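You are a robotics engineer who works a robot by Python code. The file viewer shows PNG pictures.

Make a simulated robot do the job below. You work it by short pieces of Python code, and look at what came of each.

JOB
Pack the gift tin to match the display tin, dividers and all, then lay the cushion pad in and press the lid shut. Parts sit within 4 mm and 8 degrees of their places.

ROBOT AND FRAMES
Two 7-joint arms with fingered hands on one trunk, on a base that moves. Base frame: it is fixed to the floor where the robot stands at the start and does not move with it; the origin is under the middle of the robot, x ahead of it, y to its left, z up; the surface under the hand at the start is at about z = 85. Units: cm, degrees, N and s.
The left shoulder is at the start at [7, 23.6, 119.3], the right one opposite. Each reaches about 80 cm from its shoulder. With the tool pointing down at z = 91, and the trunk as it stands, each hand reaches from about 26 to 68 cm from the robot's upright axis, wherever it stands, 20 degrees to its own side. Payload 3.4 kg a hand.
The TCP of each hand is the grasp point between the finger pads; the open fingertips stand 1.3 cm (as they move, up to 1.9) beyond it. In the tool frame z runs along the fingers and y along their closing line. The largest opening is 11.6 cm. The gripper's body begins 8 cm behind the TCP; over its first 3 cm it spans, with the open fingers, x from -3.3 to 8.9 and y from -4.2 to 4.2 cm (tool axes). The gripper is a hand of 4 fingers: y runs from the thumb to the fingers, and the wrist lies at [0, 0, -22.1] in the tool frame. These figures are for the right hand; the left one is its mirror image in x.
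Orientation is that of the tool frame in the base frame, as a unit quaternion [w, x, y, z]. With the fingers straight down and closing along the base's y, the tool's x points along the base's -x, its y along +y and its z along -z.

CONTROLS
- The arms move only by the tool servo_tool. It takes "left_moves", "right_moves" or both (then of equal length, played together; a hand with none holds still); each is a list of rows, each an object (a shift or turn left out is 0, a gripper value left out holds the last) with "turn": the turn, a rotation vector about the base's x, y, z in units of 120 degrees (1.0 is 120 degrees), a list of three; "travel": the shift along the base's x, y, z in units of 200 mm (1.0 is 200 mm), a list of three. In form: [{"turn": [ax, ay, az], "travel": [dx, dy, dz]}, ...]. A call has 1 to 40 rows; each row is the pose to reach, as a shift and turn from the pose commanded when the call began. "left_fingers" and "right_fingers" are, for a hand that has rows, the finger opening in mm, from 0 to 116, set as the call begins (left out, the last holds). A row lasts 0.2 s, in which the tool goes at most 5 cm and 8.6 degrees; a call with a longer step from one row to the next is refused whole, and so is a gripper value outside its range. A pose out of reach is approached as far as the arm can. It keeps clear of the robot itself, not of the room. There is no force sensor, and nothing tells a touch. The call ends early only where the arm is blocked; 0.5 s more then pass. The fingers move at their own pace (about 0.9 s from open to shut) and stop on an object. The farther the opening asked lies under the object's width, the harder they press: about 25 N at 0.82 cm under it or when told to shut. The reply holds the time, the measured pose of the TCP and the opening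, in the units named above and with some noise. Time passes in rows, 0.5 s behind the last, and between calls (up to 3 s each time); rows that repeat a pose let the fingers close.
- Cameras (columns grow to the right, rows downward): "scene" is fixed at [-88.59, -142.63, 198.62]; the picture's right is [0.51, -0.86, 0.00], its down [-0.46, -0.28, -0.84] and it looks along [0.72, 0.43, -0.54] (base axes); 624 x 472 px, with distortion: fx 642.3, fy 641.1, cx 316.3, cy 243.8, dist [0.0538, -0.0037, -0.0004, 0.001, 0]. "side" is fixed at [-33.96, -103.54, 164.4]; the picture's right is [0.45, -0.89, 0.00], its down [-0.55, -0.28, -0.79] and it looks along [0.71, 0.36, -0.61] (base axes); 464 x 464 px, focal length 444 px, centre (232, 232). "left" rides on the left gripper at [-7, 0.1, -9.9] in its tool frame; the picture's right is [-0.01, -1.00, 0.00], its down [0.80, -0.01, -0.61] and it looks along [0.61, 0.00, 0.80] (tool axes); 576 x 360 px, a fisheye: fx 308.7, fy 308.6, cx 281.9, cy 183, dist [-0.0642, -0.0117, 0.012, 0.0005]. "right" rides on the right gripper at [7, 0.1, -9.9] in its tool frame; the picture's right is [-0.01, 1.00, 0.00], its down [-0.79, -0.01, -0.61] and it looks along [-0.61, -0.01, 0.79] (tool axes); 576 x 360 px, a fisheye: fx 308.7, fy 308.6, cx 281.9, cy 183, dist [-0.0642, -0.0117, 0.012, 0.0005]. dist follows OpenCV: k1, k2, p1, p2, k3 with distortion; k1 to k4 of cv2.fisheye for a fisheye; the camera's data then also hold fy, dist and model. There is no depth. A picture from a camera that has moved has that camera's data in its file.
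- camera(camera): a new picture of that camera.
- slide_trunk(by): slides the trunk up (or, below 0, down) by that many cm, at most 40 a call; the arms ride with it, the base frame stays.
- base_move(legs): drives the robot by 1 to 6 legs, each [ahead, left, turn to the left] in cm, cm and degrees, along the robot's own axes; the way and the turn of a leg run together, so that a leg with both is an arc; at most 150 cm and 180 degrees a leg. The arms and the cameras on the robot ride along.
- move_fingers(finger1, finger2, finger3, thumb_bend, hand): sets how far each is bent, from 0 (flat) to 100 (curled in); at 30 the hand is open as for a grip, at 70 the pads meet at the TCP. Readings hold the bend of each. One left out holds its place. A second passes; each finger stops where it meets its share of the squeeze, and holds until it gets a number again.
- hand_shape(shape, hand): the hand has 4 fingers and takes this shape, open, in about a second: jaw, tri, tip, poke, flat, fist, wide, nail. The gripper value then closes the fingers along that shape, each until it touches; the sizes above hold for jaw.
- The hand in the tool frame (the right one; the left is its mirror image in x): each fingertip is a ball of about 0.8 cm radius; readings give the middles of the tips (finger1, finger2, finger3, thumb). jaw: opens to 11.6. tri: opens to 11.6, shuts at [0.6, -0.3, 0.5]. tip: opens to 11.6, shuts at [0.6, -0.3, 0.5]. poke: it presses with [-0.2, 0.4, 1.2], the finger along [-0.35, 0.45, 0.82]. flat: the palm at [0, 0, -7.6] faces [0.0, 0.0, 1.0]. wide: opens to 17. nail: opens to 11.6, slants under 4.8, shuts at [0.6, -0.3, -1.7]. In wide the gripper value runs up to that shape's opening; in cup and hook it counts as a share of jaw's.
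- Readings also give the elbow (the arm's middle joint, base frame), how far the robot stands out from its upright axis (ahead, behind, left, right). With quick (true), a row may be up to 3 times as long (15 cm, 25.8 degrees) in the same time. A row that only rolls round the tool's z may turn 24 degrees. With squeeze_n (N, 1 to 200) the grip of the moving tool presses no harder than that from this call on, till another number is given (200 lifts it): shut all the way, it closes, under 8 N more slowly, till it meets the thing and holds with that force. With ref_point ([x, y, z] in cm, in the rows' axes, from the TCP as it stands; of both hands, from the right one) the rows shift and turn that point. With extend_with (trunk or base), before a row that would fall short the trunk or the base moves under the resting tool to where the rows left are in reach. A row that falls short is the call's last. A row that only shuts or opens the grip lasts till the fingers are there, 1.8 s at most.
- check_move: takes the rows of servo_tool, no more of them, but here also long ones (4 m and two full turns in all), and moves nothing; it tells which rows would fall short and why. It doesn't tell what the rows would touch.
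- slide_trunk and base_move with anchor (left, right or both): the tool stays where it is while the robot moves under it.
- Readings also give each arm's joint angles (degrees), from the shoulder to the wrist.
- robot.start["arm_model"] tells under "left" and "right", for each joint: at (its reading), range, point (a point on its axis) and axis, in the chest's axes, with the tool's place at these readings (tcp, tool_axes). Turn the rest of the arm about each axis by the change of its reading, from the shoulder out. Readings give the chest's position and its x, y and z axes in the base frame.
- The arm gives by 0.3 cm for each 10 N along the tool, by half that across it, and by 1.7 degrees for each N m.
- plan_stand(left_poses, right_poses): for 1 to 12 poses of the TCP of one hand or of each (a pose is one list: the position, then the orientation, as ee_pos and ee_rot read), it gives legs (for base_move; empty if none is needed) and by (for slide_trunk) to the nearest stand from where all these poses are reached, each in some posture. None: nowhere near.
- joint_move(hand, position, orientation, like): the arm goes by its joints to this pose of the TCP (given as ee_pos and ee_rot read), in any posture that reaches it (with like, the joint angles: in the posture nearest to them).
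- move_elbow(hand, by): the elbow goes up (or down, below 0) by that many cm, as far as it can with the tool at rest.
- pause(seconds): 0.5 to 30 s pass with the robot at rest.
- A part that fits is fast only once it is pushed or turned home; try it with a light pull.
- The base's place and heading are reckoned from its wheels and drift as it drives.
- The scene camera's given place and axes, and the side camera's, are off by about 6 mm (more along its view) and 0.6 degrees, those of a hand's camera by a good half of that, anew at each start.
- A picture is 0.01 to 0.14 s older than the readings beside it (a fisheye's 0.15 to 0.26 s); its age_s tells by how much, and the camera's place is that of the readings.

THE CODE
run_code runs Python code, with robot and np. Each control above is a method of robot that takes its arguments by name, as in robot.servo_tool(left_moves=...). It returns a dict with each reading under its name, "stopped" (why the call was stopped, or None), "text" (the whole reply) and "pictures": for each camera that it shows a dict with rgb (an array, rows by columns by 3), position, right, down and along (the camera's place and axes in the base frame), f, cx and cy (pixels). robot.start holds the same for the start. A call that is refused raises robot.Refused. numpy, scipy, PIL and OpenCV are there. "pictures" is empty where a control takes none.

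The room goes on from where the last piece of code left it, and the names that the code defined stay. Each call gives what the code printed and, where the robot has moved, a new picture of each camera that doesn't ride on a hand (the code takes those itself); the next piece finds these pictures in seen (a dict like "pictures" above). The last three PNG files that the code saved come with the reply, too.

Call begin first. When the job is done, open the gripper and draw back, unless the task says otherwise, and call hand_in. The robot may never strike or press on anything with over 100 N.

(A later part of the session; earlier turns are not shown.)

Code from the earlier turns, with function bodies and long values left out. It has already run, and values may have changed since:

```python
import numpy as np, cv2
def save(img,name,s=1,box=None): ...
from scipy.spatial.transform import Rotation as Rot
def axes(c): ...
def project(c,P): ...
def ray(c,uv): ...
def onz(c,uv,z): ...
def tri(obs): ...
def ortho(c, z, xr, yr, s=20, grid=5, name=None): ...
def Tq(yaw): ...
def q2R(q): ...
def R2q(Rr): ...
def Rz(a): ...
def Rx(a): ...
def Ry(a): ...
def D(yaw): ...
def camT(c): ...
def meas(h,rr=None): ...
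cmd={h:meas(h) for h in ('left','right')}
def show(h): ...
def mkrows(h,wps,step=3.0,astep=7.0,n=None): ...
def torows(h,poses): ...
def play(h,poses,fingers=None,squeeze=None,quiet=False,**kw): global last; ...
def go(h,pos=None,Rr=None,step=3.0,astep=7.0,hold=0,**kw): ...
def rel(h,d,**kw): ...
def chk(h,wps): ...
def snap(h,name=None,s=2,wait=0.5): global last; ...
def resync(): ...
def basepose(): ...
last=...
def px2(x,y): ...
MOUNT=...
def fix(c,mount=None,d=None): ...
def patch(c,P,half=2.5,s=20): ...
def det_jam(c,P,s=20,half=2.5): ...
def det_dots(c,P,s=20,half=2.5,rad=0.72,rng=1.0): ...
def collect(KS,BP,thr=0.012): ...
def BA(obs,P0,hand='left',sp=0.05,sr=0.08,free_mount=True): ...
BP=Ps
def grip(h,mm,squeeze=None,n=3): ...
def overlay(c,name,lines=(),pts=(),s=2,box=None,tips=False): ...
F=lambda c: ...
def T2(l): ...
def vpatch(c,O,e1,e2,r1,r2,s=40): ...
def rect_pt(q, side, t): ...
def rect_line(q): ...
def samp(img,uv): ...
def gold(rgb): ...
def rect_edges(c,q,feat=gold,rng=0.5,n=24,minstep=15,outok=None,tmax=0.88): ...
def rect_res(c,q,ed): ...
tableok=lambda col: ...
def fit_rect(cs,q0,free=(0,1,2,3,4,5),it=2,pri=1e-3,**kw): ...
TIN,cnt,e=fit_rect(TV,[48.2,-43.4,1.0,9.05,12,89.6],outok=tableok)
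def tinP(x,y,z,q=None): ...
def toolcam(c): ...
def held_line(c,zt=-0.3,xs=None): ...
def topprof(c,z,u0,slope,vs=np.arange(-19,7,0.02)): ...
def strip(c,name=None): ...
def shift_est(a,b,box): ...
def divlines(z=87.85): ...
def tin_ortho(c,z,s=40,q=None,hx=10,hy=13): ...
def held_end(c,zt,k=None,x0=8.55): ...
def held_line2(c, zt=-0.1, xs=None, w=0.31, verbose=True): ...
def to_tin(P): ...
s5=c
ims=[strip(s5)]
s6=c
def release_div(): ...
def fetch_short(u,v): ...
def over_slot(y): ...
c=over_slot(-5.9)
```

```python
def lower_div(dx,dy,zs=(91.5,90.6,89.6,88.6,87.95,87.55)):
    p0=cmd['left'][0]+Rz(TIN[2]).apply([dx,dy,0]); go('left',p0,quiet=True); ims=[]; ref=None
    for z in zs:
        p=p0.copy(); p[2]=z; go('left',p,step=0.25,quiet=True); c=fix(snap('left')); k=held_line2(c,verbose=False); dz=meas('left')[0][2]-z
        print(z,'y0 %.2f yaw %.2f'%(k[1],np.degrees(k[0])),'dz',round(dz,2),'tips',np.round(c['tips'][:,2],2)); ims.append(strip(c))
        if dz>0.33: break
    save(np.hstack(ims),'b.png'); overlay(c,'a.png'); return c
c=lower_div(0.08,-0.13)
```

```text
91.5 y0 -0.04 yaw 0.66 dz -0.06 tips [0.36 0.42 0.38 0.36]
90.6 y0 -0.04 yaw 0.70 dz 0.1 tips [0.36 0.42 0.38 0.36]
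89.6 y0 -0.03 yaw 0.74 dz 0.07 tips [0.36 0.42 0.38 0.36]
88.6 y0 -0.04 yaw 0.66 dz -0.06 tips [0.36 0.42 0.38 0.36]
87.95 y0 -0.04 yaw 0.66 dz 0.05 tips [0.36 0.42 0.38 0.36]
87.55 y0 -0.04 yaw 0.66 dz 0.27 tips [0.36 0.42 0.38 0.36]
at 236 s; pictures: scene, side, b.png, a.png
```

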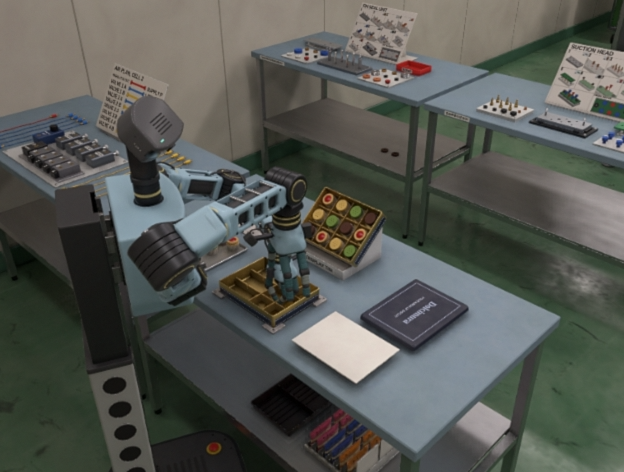

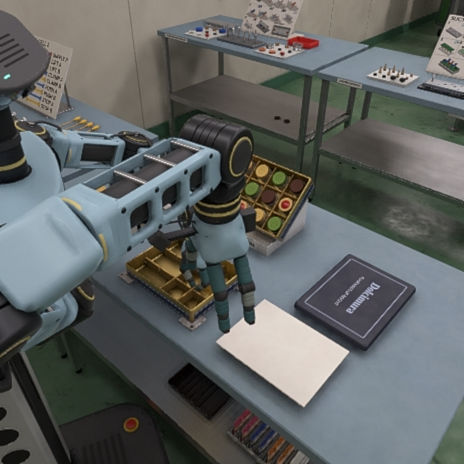

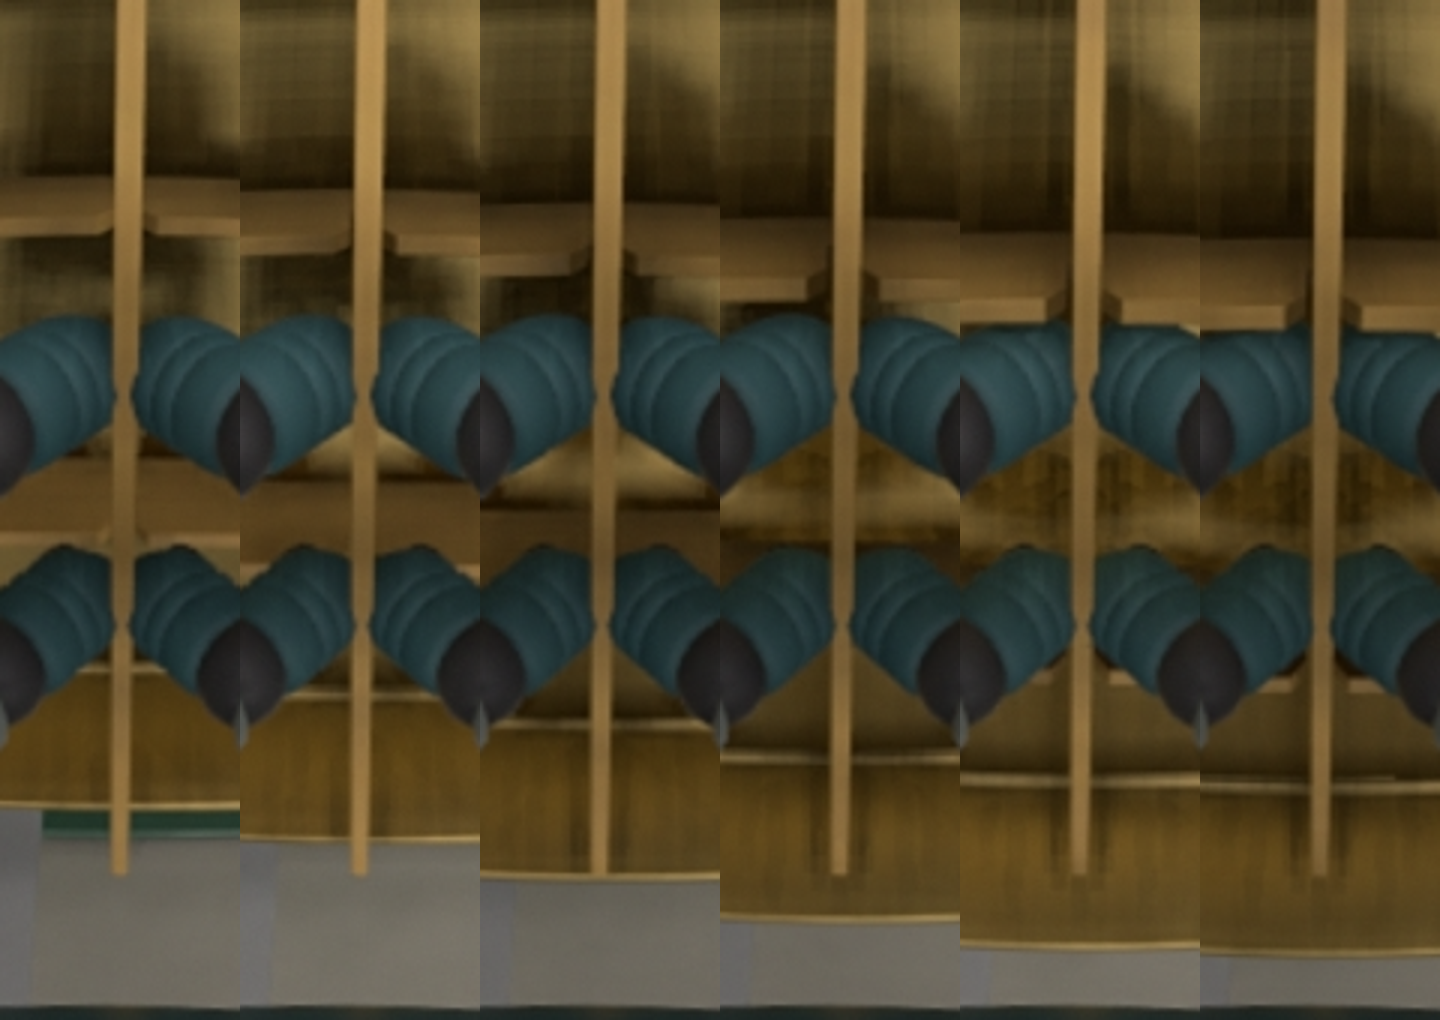

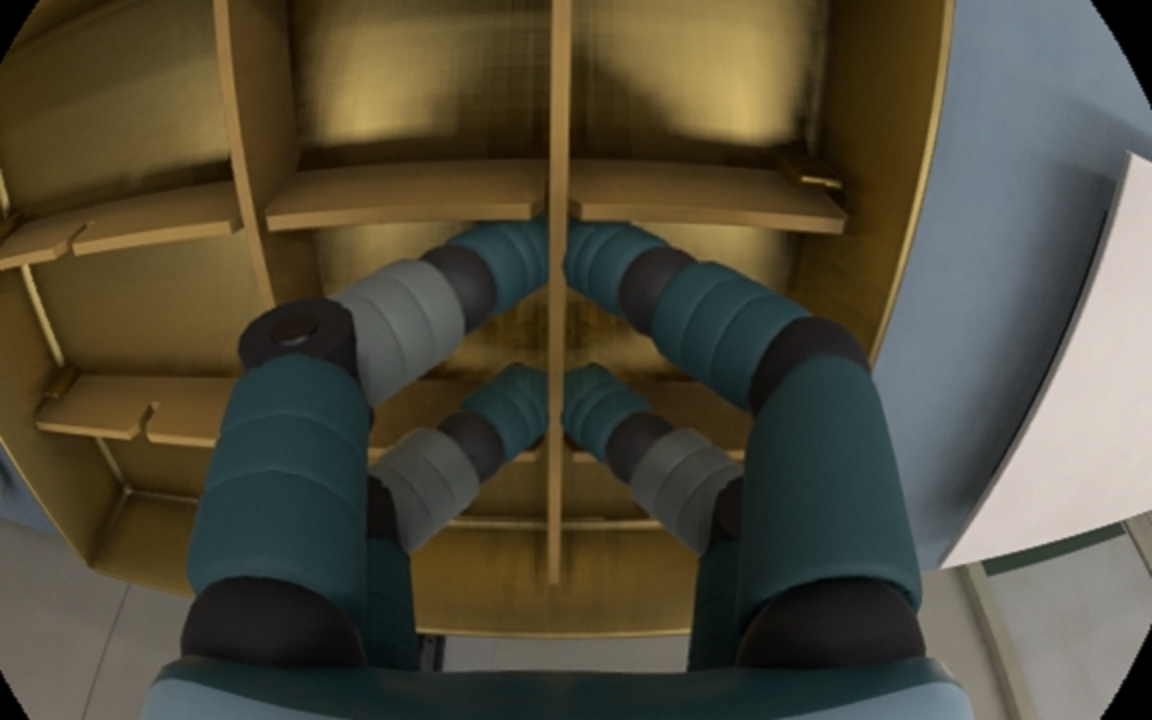

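```python
release_div()
c=fetch_short(80.58,-5.92)
c=over_slot(5.87)
save(tin_ortho(c,88.0,100,hx=4.5,hy=9)[:,:1200],'a.png'); overlay(c,'b.png',lines=[rect_line(TIN)])
```

```text
left pos [ 48.27 -49.05  87.8 ] err [-0.13  0.2   0.  ] rot err [-0.13  0.1  -0.25] open 1.7 j [65.8, 26.5, -85.1, 110.0, -112.6, 91.3, 17.2] elbow [ 54.1 -19.1 110.3] stop None
left pos [80.6  -5.89 90.42] err [ 0.02  0.03 -0.08] rot err [-0.21  0.3  -0.32] open 1.7 j [64.7, 64.0, -65.5, 53.9, -99.4, 84.9, 12.6] elbow [ 50.3  -2.3 115.8] stop None
held2: y0 0.020 yaw 0.06 score 1.46
pre-grasp end 8.409999999999972
left pos [80.61 -5.67 88.17] err [0.06 0.2  0.02] rot err [-0.09  0.07 -0.23] open 1.7 j [62.4, 62.6, -65.9, 51.7, -99.1, 82.0, 11.8] elbow [ 50.5  -2.6 115.2] stop None
left pos [80.6  -5.68 88.12] err [ 0.04  0.18 -0.03] rot err [-0.09  0.07 -0.23] open 0.15 j [62.4, 62.6, -65.9, 51.8, -99.1, 81.9, 11.8] elbow [ 50.5  -2.6 115.2] stop None
held2: y0 -0.065 yaw 0.38 score 1.73
end 8.689999999999966
left pos [ 48.05 -37.31  92.9 ] err [-0.07  0.17 -0.1 ] rot err [ 0.21  0.15 -0.08] open 0.16 j [65.0, 52.0, -77.9, 134.3, -106.3, 95.0, 14.6] elbow [ 52.5  -7.1 113.4] stop None
held2: y0 -0.075 yaw 0.78 score 1.60
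left pos [ 48.05 -37.2   92.44] err [-0.08  0.11  0.04] rot err [ 0.03 -0.23 -0.01] open 0.17 j [64.3, 52.6, -78.4, 134.7, -107.5, 94.2, 15.2] elbow [ 52.4  -7.  113.1] stop None
held2: y0 -0.075 yaw 0.78 score 1.63
end 8.739999999999965
divider in tin frame [array([2.951, 5.968]), array([-2.949,  5.972])]
at 266 s; pictures: scene, side, a.png, b.png
```

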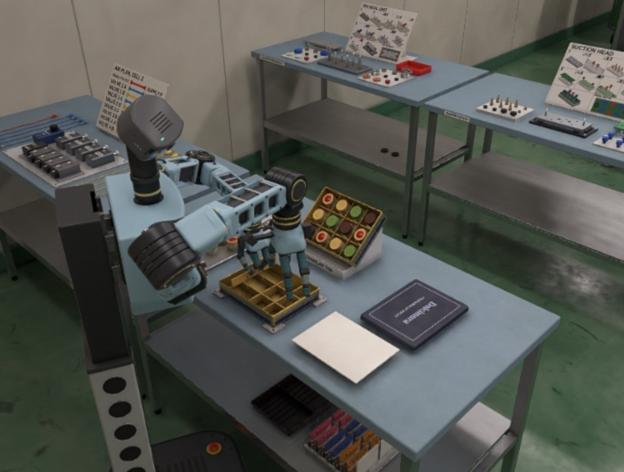

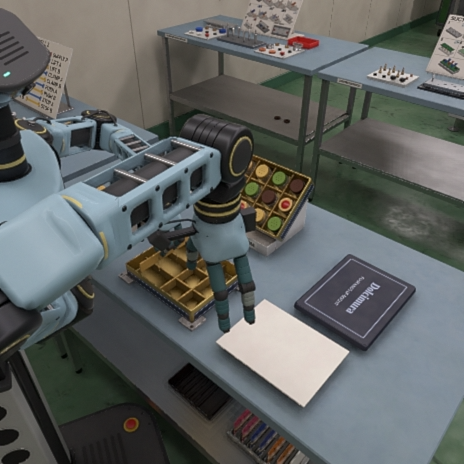

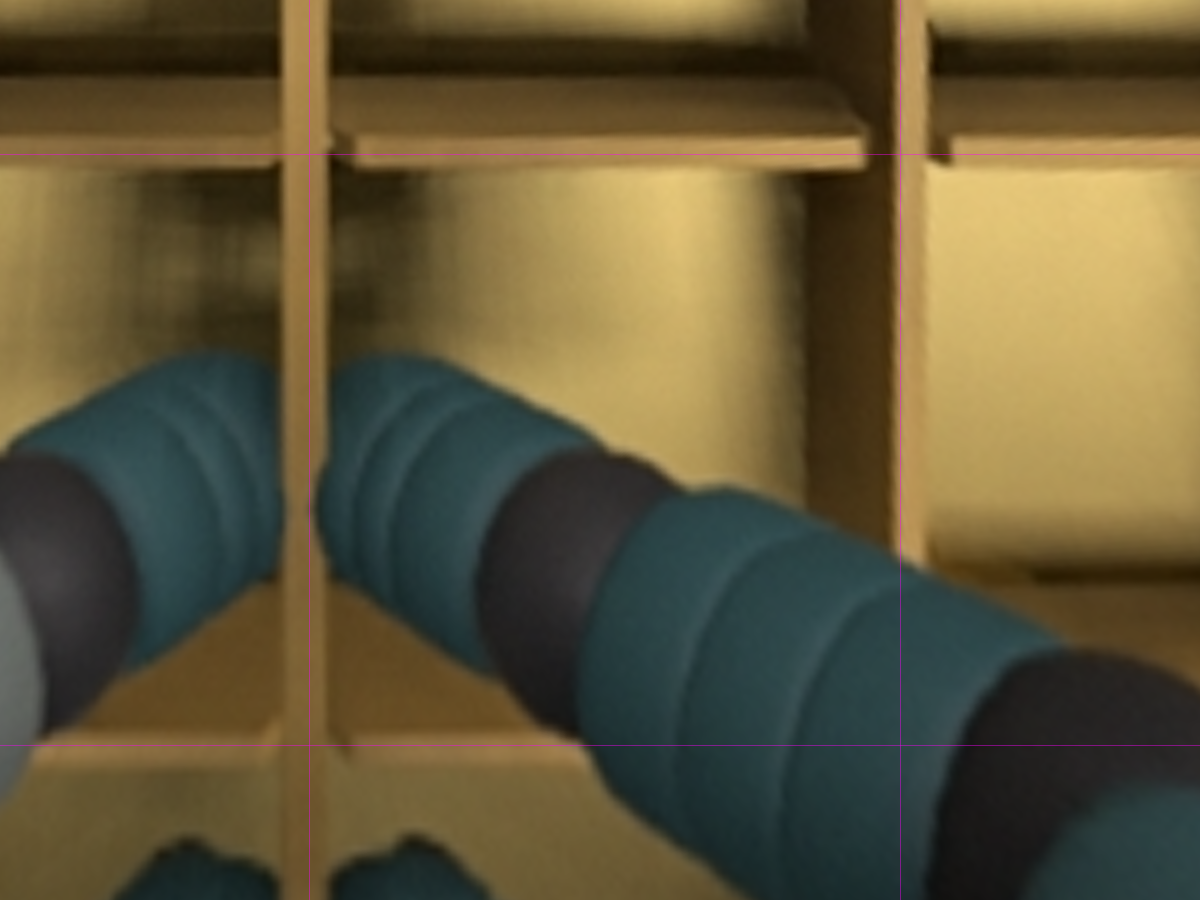

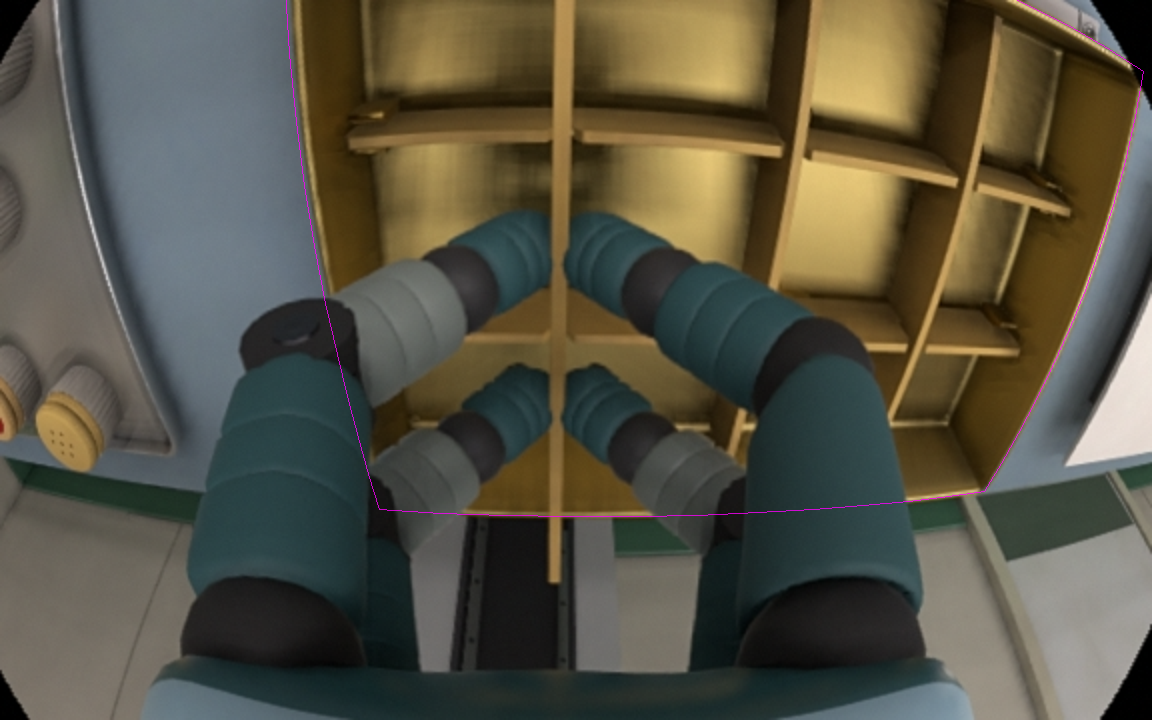

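```python
c=lower_div(0.1,-0.08)
```

```text
91.5 y0 -0.07 yaw 0.78 dz -0.01 tips [0.42 0.45 0.41 0.42]
90.6 y0 -0.08 yaw 1.02 dz 0.06 tips [0.42 0.45 0.41 0.38]
89.6 y0 -0.08 yaw 1.02 dz 0.04 tips [0.42 0.45 0.41 0.38]
88.6 y0 -0.08 yaw 1.02 dz -0.13 tips [0.42 0.45 0.41 0.38]
87.95 y0 -0.08 yaw 1.02 dz -0.02 tips [0.42 0.45 0.41 0.38]
87.55 y0 -0.09 yaw 1.06 dz 0.14 tips [0.42 0.45 0.41 0.38]
at 277 s; pictures: scene, side, b.png, a.png
```

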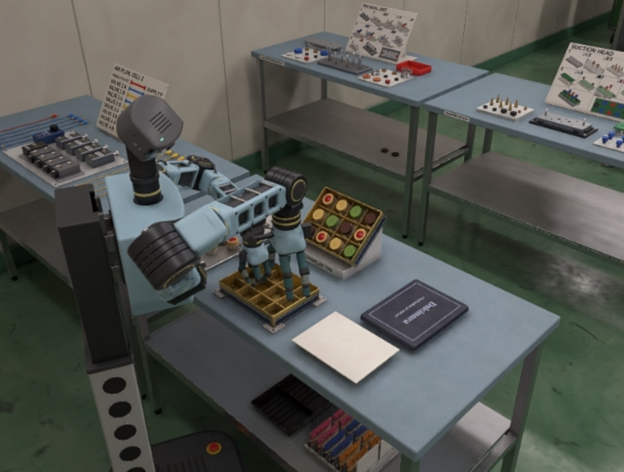

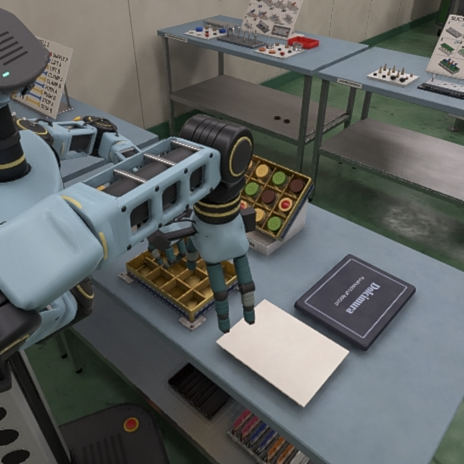

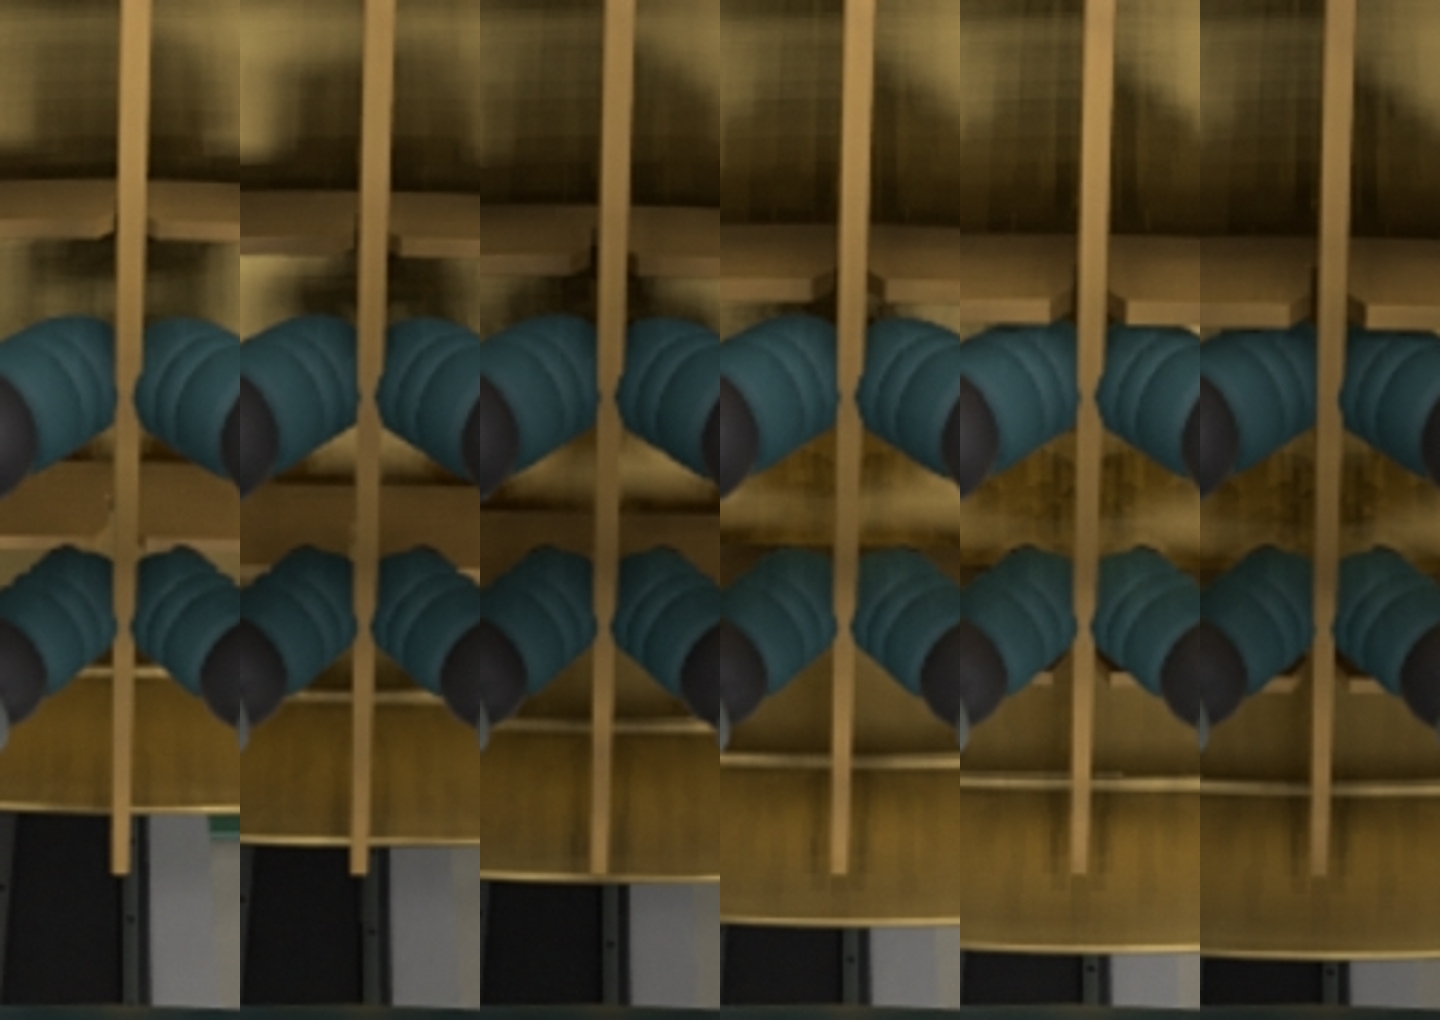

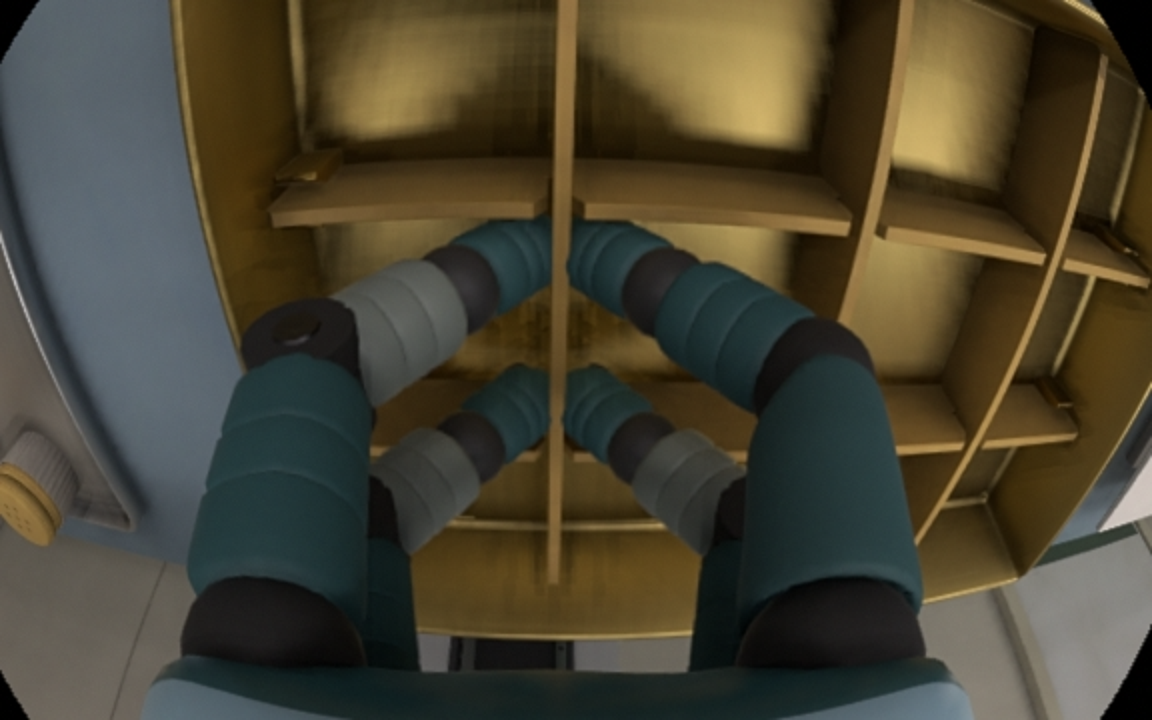

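```python
release_div()
go('left',tinP(3,0,104),D(0.94),fingers=116); w1=fix(snap('left','a.png'))
def onx(c,uv,x):
    d=ray(c,uv)[0]; p=np.asarray(c['position']); return p+d*(x-p[0])/d[0]
tc=toolcam(w1)
print('open15',[onx(tc,px2(*u),-1.9) for u in ((634,248),(697,292),(838,378))])
print('open116',[onx(tc,px2(*u),-1.9) for u in ((868,258),(880,300),(918,405))])
go('left',[56,-25,106],D(0))
MOUNT['right']=(np.array([7.0,0.1,-9.9]),Rot.from_matrix(cmd['right'][1].inv().apply(axes(camT(robot.camera(camera='right')['pictures']['right']))).T))
print(chk('right',[([45,-60,112],D(0)),([56,-46,110],D(0))]))
```

```text
left pos [ 48.23 -37.24  87.66] err [ 0.01  0.16 -0.14] rot err [ 0.02 -0.11 -0.01] open 1.48 j [59.5, 51.8, -82.8, 131.1, -115.3, 89.4, 13.6] elbow [ 51.9  -6.9 111.5] stop None
left pos [ 51.06 -43.13 103.95] err [-0.16  0.17 -0.05] rot err [0.   0.   0.17] open 11.53 j [86.8, 39.4, -76.1, 120.0, -86.3, 101.6, 15.6] elbow [ 55.4 -13.7 119.9] stop None
open15 [array([-1.9  , -1.52 ,  0.367]), array([-1.9  , -2.442, -1.263]), array([-1.9  , -4.215, -3.619])]
open116 [array([-1.9  , -6.647,  0.486]), array([-1.9  , -6.09 , -1.274]), array([-1.9  , -5.404, -4.27 ])]
left pos [ 55.82 -24.63 105.91] err [-0.18  0.37 -0.09] rot err [ 0.16 -0.33  0.07] open 11.53 j [83.3, 80.6, -66.9, 131.8, -80.0, 102.9, -14.1] elbow [ 46.1   3.2 121. ] stop None
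right hand would fall short: row 4, 5 (row 4: joint 1, 2 at its end (1 is at the shoulder); short by 8.7 cm and 0.0 degrees; another posture of the arm reaches the last pose; with extend_with the robot looks for a place from which the rows are in reach)
right fingertips at the last pose, as now bent (base frame): [[42.1, -51.9, 109.5], [45.8, -52.9, 109.5], [42.3, -65.6, 109.5], [38.7, -64.6, 109.5]]
at 285 s; pictures: scene, side, a.png
```

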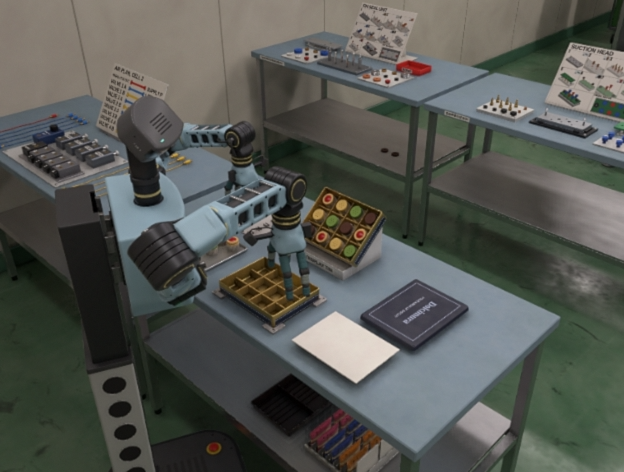

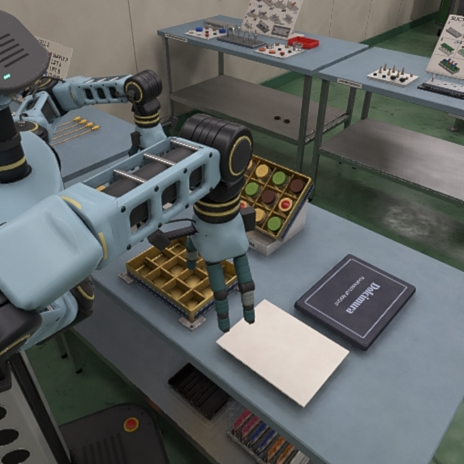

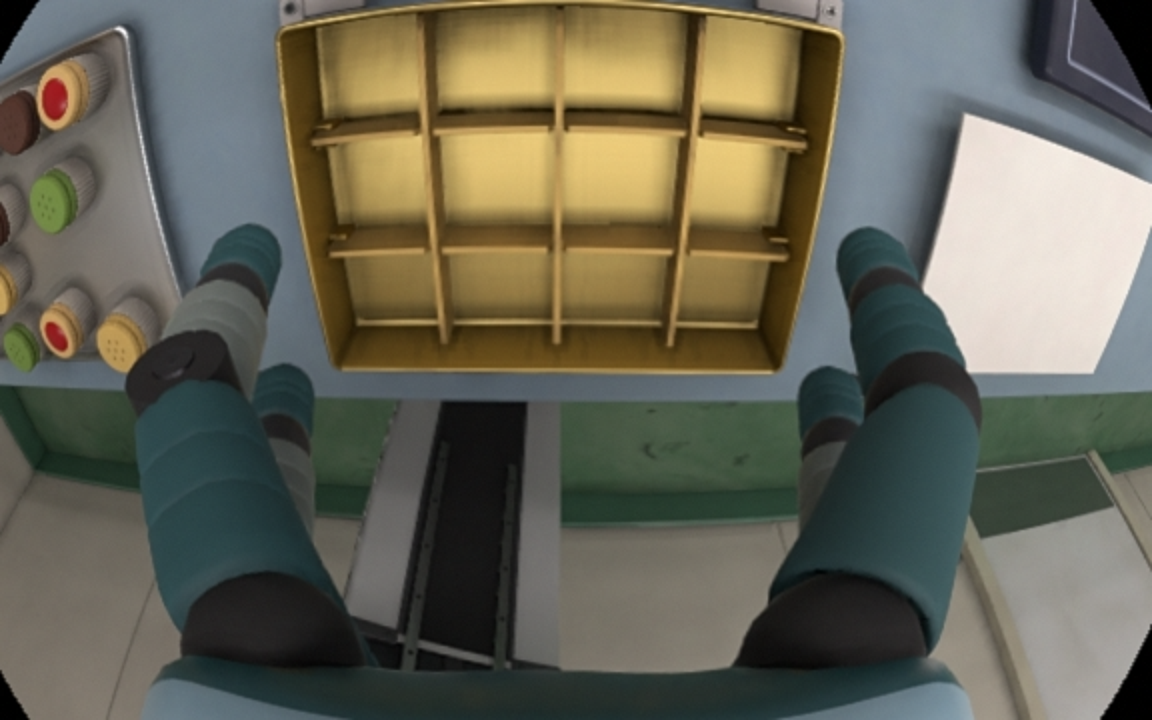

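```python
offs={h:(meas(h)[0]-cmd[h][0]) for h in cmd}
def base_go(legs):
    global last
    b0=last['robot x, y, heading']; old={h:cmd[h] for h in cmd}
    last=robot.base_move(legs=legs); print('stopped',last['stopped']); last=robot.pause(seconds=1); b1=last['robot x, y, heading']
    print(basepose()); resync()
base_go([[0,0,23.5],[-7,-5.5,0]]); show('left'); show('right')
print(chk('right',[([45,-60,112],D(0)),([52,-46,110],D(0))]))
```

```text
stopped None
(array([  5.87, -42.08]), -1.1000000000000014)
left pos [ 40.76 -14.26 106.07] err [0. 0. 0.] rot err [0. 0. 0.] open 11.53 j [83.3, 80.8, -66.8, 131.8, -79.8, 102.9, -14.1] elbow [ 20.7   7.5 121. ] stop None
right pos [ 34.71 -71.42 118.48] err [0. 0. 0.] rot err [0. 0. 0.] open 11.6 j [20.8, 132.7, 9.2, 128.1, -38.3, 88.4, 122.6] elbow [  8.  -85.9 139.2] stop None
right hand would fall short: row 4 (row 4: joint 1, 2 at its end (1 is at the shoulder); short by 7.1 cm and 0.0 degrees; another posture of the arm reaches the last pose; with extend_with the robot looks for a place from which the rows are in reach)
right fingertips at the last pose, as now bent (base frame): [[38.1, -51.0, 109.5], [41.8, -52.0, 109.5], [38.4, -64.7, 109.5], [34.7, -63.7, 109.5]]
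at 289 s; pictures: scene, side
```

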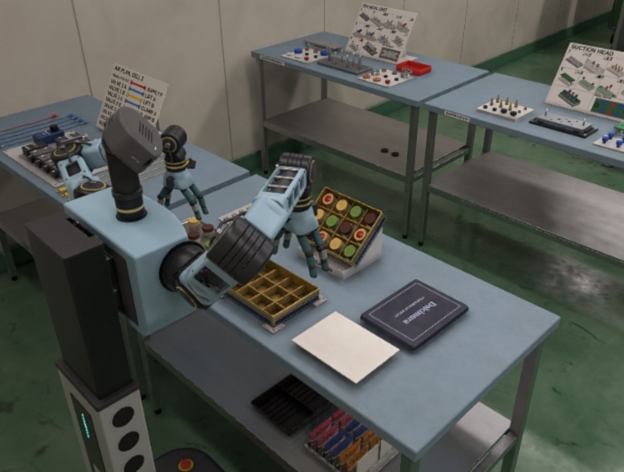

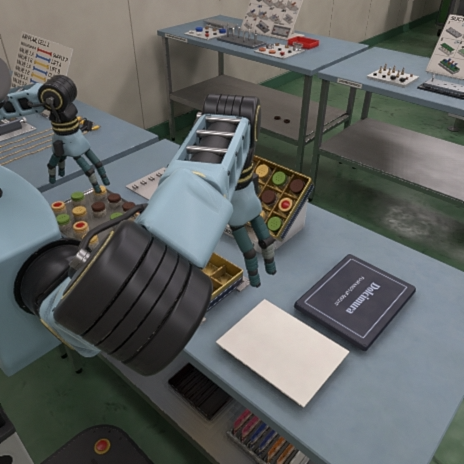

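```python
print((cmd['left'][1]*D(22.4).inv()).as_rotvec(degrees=True))
cmd['left']=(cmd['left'][0],D(22.4))
print(chk('left',[([50,-30,110],D(90)),([60,-44,110],D(179))]))
go('left',[50,-30,110],D(90)); go('left',[60,-44,110],D(179)); d0=fix(snap('left','a.png'))
save(d0['rgb'],'b.png',5,(160,90,420,330))
```

```text
[ 0.037 -0.109  0.396]
every row is in reach
left fingertips at the last pose, as now bent (base frame): [[43.0, -63.9, 109.4], [46.6, -65.0, 109.4], [50.2, -52.3, 109.4], [46.5, -51.2, 109.5]]
left pos [ 49.95 -29.99 110.02] err [-0.05  0.01  0.02] rot err [ 0.09 -0.07  0.62] open 11.53 j [99.0, 39.6, -79.7, 104.0, -79.3, 103.8, 67.9] elbow [ 35.7  -4.  124.3] stop None
left pos [ 60.09 -44.16 109.92] err [ 0.09 -0.16 -0.08] rot err [-0.03  0.23  0.26] open 11.53 j [102.2, 0.9, -86.5, 51.8, -82.4, 100.4, 142.4] elbow [ 39.8 -22.  126.3] stop None
at 297 s; pictures: scene, side, a.png, b.png
```

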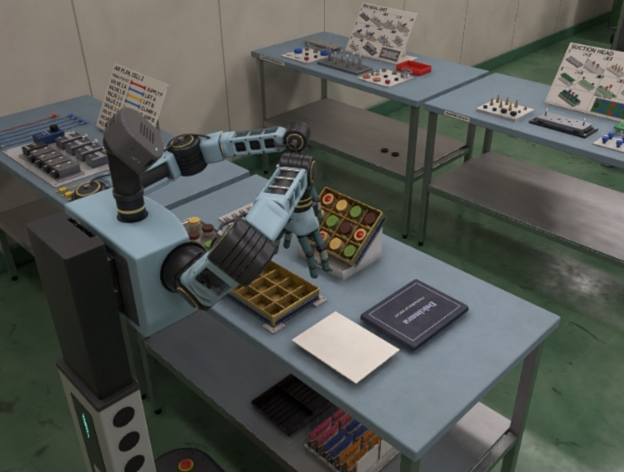

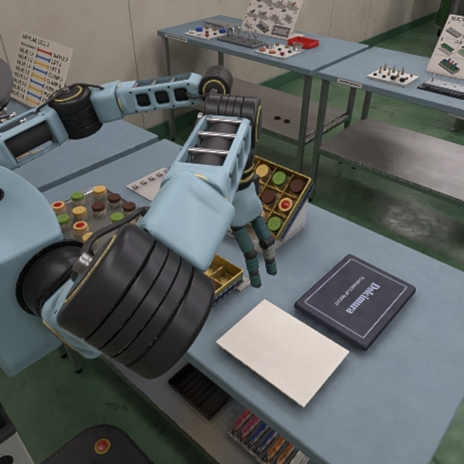

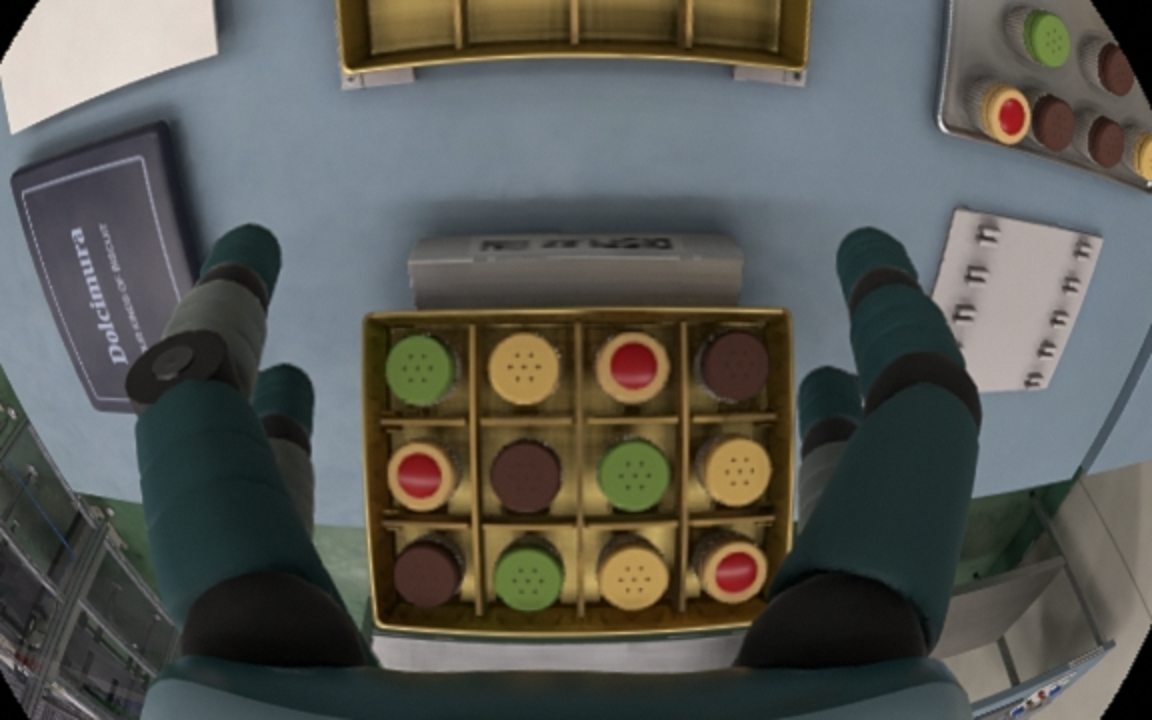

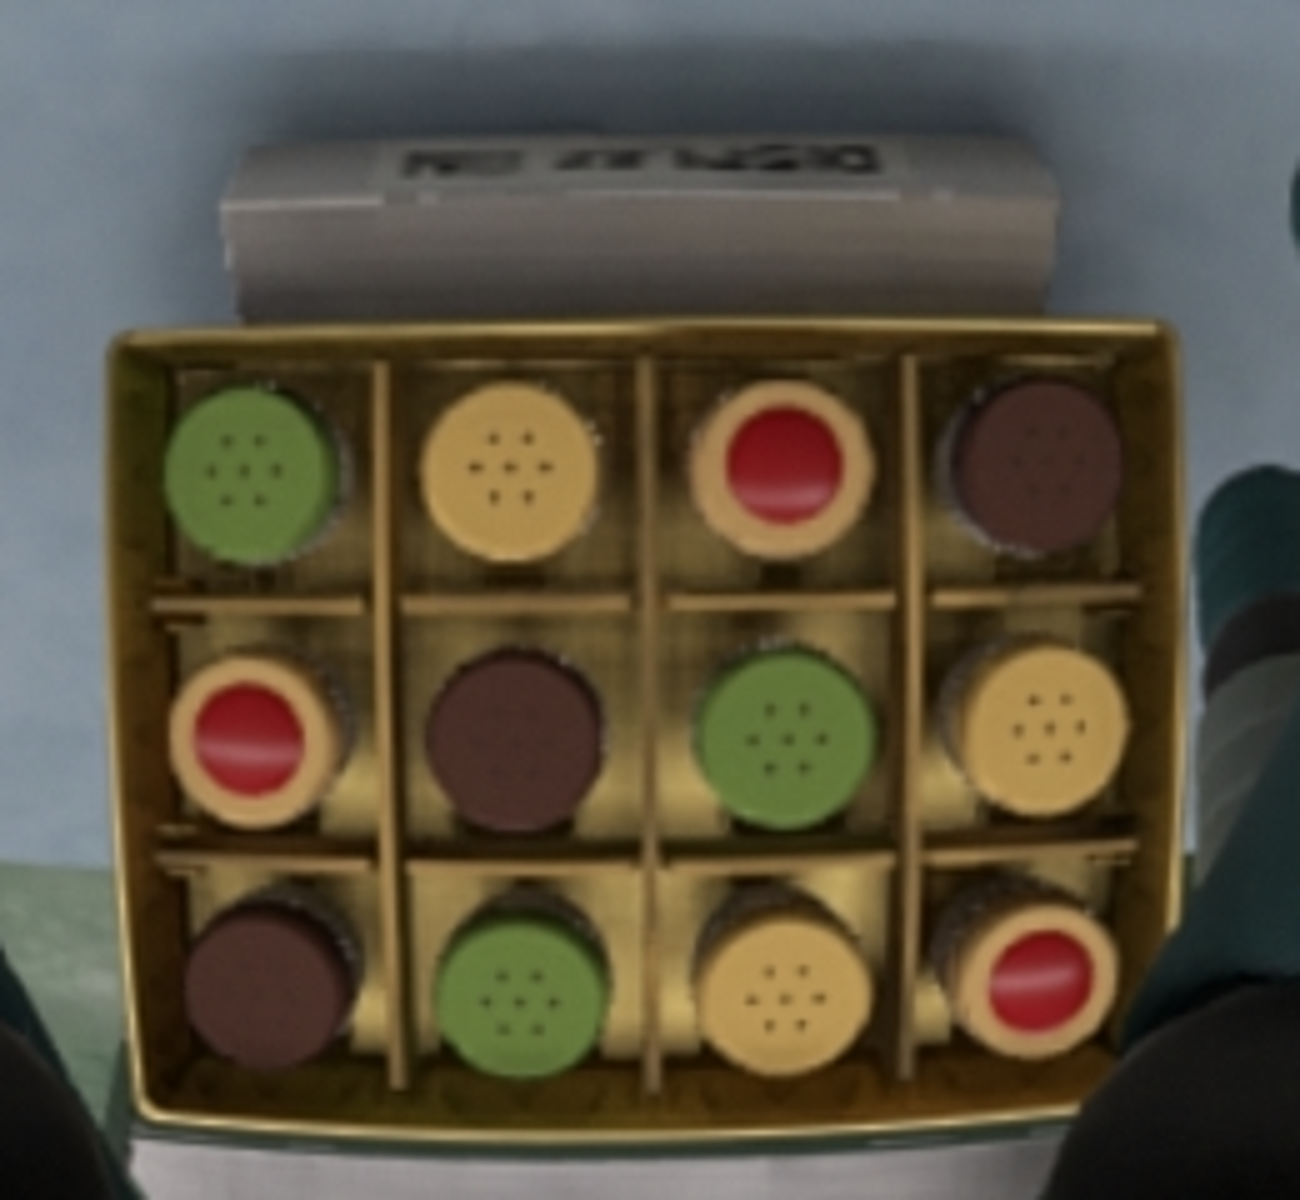

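```python
go('left',[50,-36,108],D(90),quiet=True); go('left',tinP(3,0,104),D(0.94),quiet=True); x0=fix(snap('left'))
ims=[]
for shp in ('tip','tri'):
    last=robot.hand_shape(shape=shp,hand='left'); print(shp,last['left_opening'],last['left_fingertips'],last['left_bend'])
    for mm in (60,44,36):
        play('left',[cmd['left']]*4,fingers=mm,squeeze=200,quiet=True); print(mm,last['left_opening'],last['left_fingertips'],last['left_bend'])
    c=fix(snap('left')); overlay(c,shp+'.png',tips=True)
    if shp=='tip': ctip=c
```

```text
tip 11.53 [[-1.9, 6.58, 0.55], [1.87, 6.66, 0.58], [1.91, -6.58, 0.46], [-1.9, -6.6, 0.39]] [30.0, 30.0, 30.0, 30.0]
60 5.96 [[-1.92, 3.78, 0.49], [1.89, 3.8, 0.56], [1.92, -3.67, 0.53], [-1.9, -3.86, 0.48]] [49.0, 50.0, 50.0, 50.0]
44 4.26 [[-1.87, 3.03, 0.47], [1.9, 2.87, 0.51], [1.93, -3.05, 0.49], [-1.96, -2.96, 0.59]] [55.0, 55.0, 55.0, 55.0]
36 3.64 [[-1.87, 2.58, 0.52], [1.9, 2.6, 0.42], [1.89, -2.6, 0.41], [-1.86, -2.64, 0.42]] [58.0, 58.0, 58.0, 57.0]
tri 11.62 [[-1.89, 6.49, 0.5], [1.86, 6.48, 0.51], [1.9, -6.49, 0.46], [-1.91, -6.64, 0.46]] [31.0, 31.0, 31.0, 23.0]
60 5.9 [[-1.89, 3.81, 0.49], [1.9, 3.8, 0.48], [1.87, -3.8, 0.4], [-1.88, -3.84, 0.41]] [49.0, 50.0, 49.0, 50.0]
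44 4.39 [[-1.89, 2.95, 0.39], [1.91, 2.99, 0.56], [1.96, -3.04, 0.42], [-1.83, -2.96, 0.53]] [55.0, 55.0, 55.0, 55.0]
36 3.55 [[-1.88, 2.46, 0.43], [1.94, 2.42, 0.48], [1.8, -2.55, 0.48], [-1.92, -2.58, 0.47]] [58.0, 58.0, 58.0, 58.0]
at 316 s; pictures: scene, side, tip.png, tri.png
```

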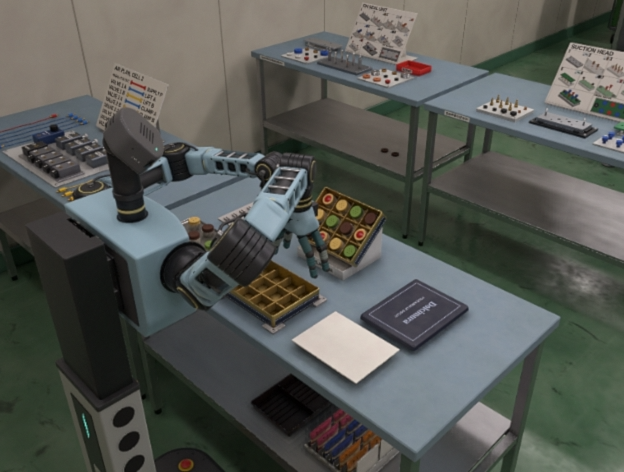

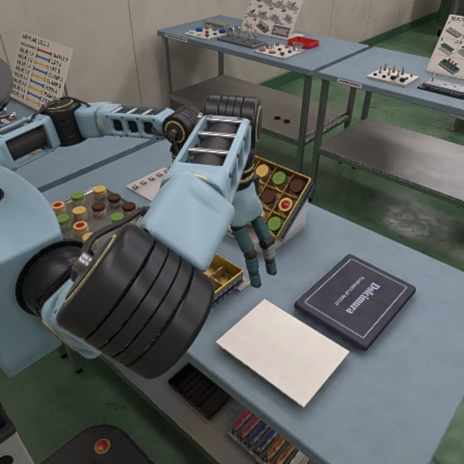

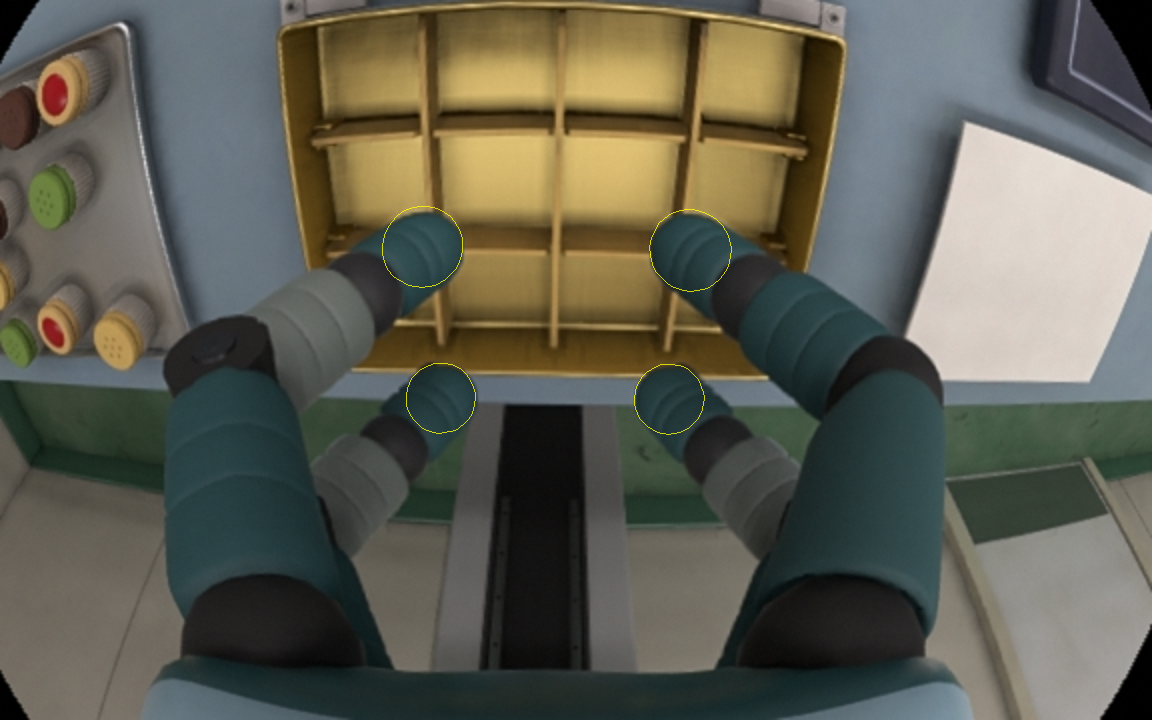

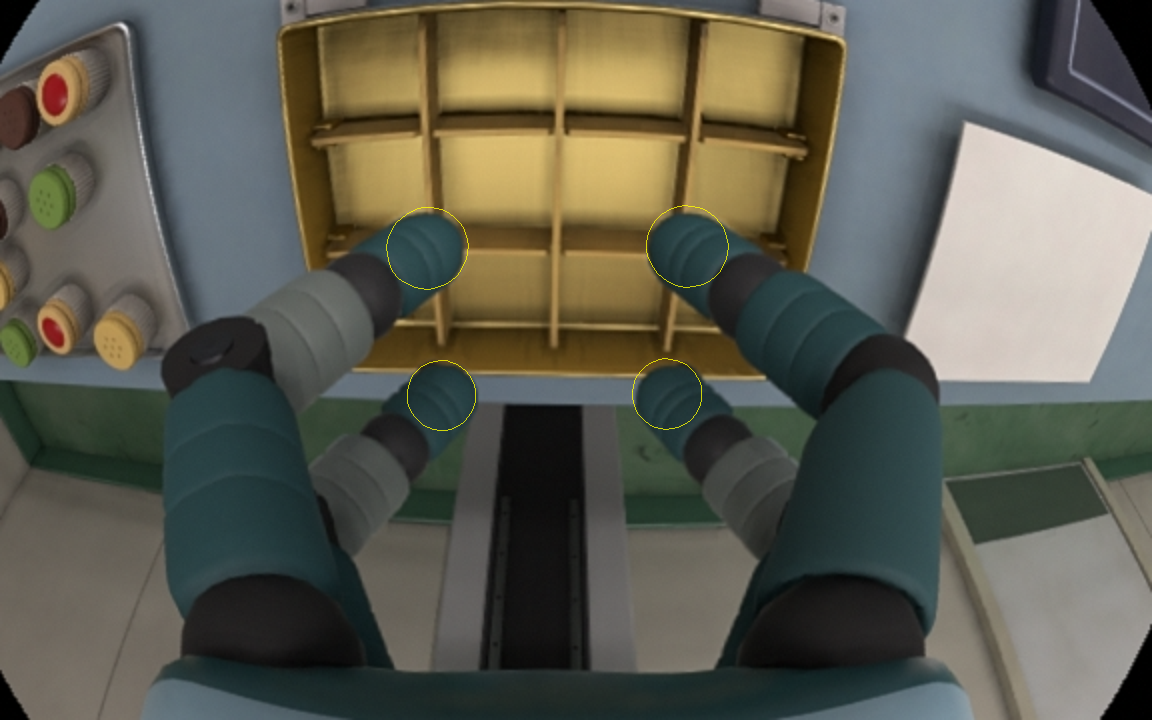

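```python
last=robot.hand_shape(shape='jaw',hand='left')
V=[]
for p,yw in (([52,-43.5,104],0),([48,-36,101],90),([48,-46,101],90),([48,-42,101],-90),([48,-51,102],-90)):
    go('left',p,D(yw),quiet=True); V.append(snap('left'))
show('left')
K=[]
for p,Rr in (([50,-12,103],D(-90)),([50,-8,103],D(-45)),([54,-10,102],D(0)),([54,0,102],D(0)),([46,-5,102],D(0)),([49,1,103],D(90)),([49,-8,101],D(90)),([52,-5,102],Ry(-20)*D(0))):
    go('left',p,Rr,quiet=True); K.append(snap('left'))
show('left')
TIN0=TIN.copy()
TIN,cnt,e=fit_rect([fix(c) for c in V],TIN0,free=(0,1,2,5),outok=tableok,rng=0.9,it=3); print(TIN,e)
for c in V: print(fit_rect([fix(c)],TIN,free=(0,1,2),outok=tableok))
overlay(fix(V[1]),'a.png',lines=[rect_line(TIN)]+divlines(87.95))
overlay(fix(K[2]),'b.png',pts=list(BP.values()))
```

```text
left pos [ 48.04 -51.02 101.98] err [ 0.04 -0.02 -0.02] rot err [ 0.09 -0.07  0.62] open 11.56 j [91.6, 1.9, -85.4, 82.3, -89.2, 94.8, -97.8] elbow [ 40.6 -21.6 121.6] stop None
left pos [ 52.11  -4.92 101.86] err [ 0.11  0.08 -0.14] rot err [-0.4  -0.27  0.22] open 11.56 j [72.0, 89.0, -68.5, 119.2, -99.0, 75.8, -57.3] elbow [ 17.1   8.2 121. ] stop None
[ 48.218 -43.462  -0.023   9.08   12.024  89.649] 0.06912113215640314
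(array([ 48.224, -43.377,  -0.2  ,   9.08 ,  12.024,  89.649]), [[16, 24, 24, 24]], np.float64(0.03948925251626889))
(array([ 48.121, -43.555,   0.04 ,   9.08 ,  12.024,  89.649]), [[24, 12, 24, 24]], np.float64(0.038581519848357004))
(array([ 48.265, -43.462,  -0.029,   9.08 ,  12.024,  89.649]), [[17, 0, 17, 24]], np.float64(0.010058708939499894))
(array([ 48.093, -43.472,  -0.189,   9.08 ,  12.024,  89.649]), [[18, 24, 18, 0]], np.float64(0.019539021239198817))
(array([ 48.338, -43.5  ,  -0.258,   9.08 ,  12.024,  89.649]), [[24, 24, 24, 13]], np.float64(0.009803449733396974))
at 354 s; pictures: scene, side, a.png, b.png
```

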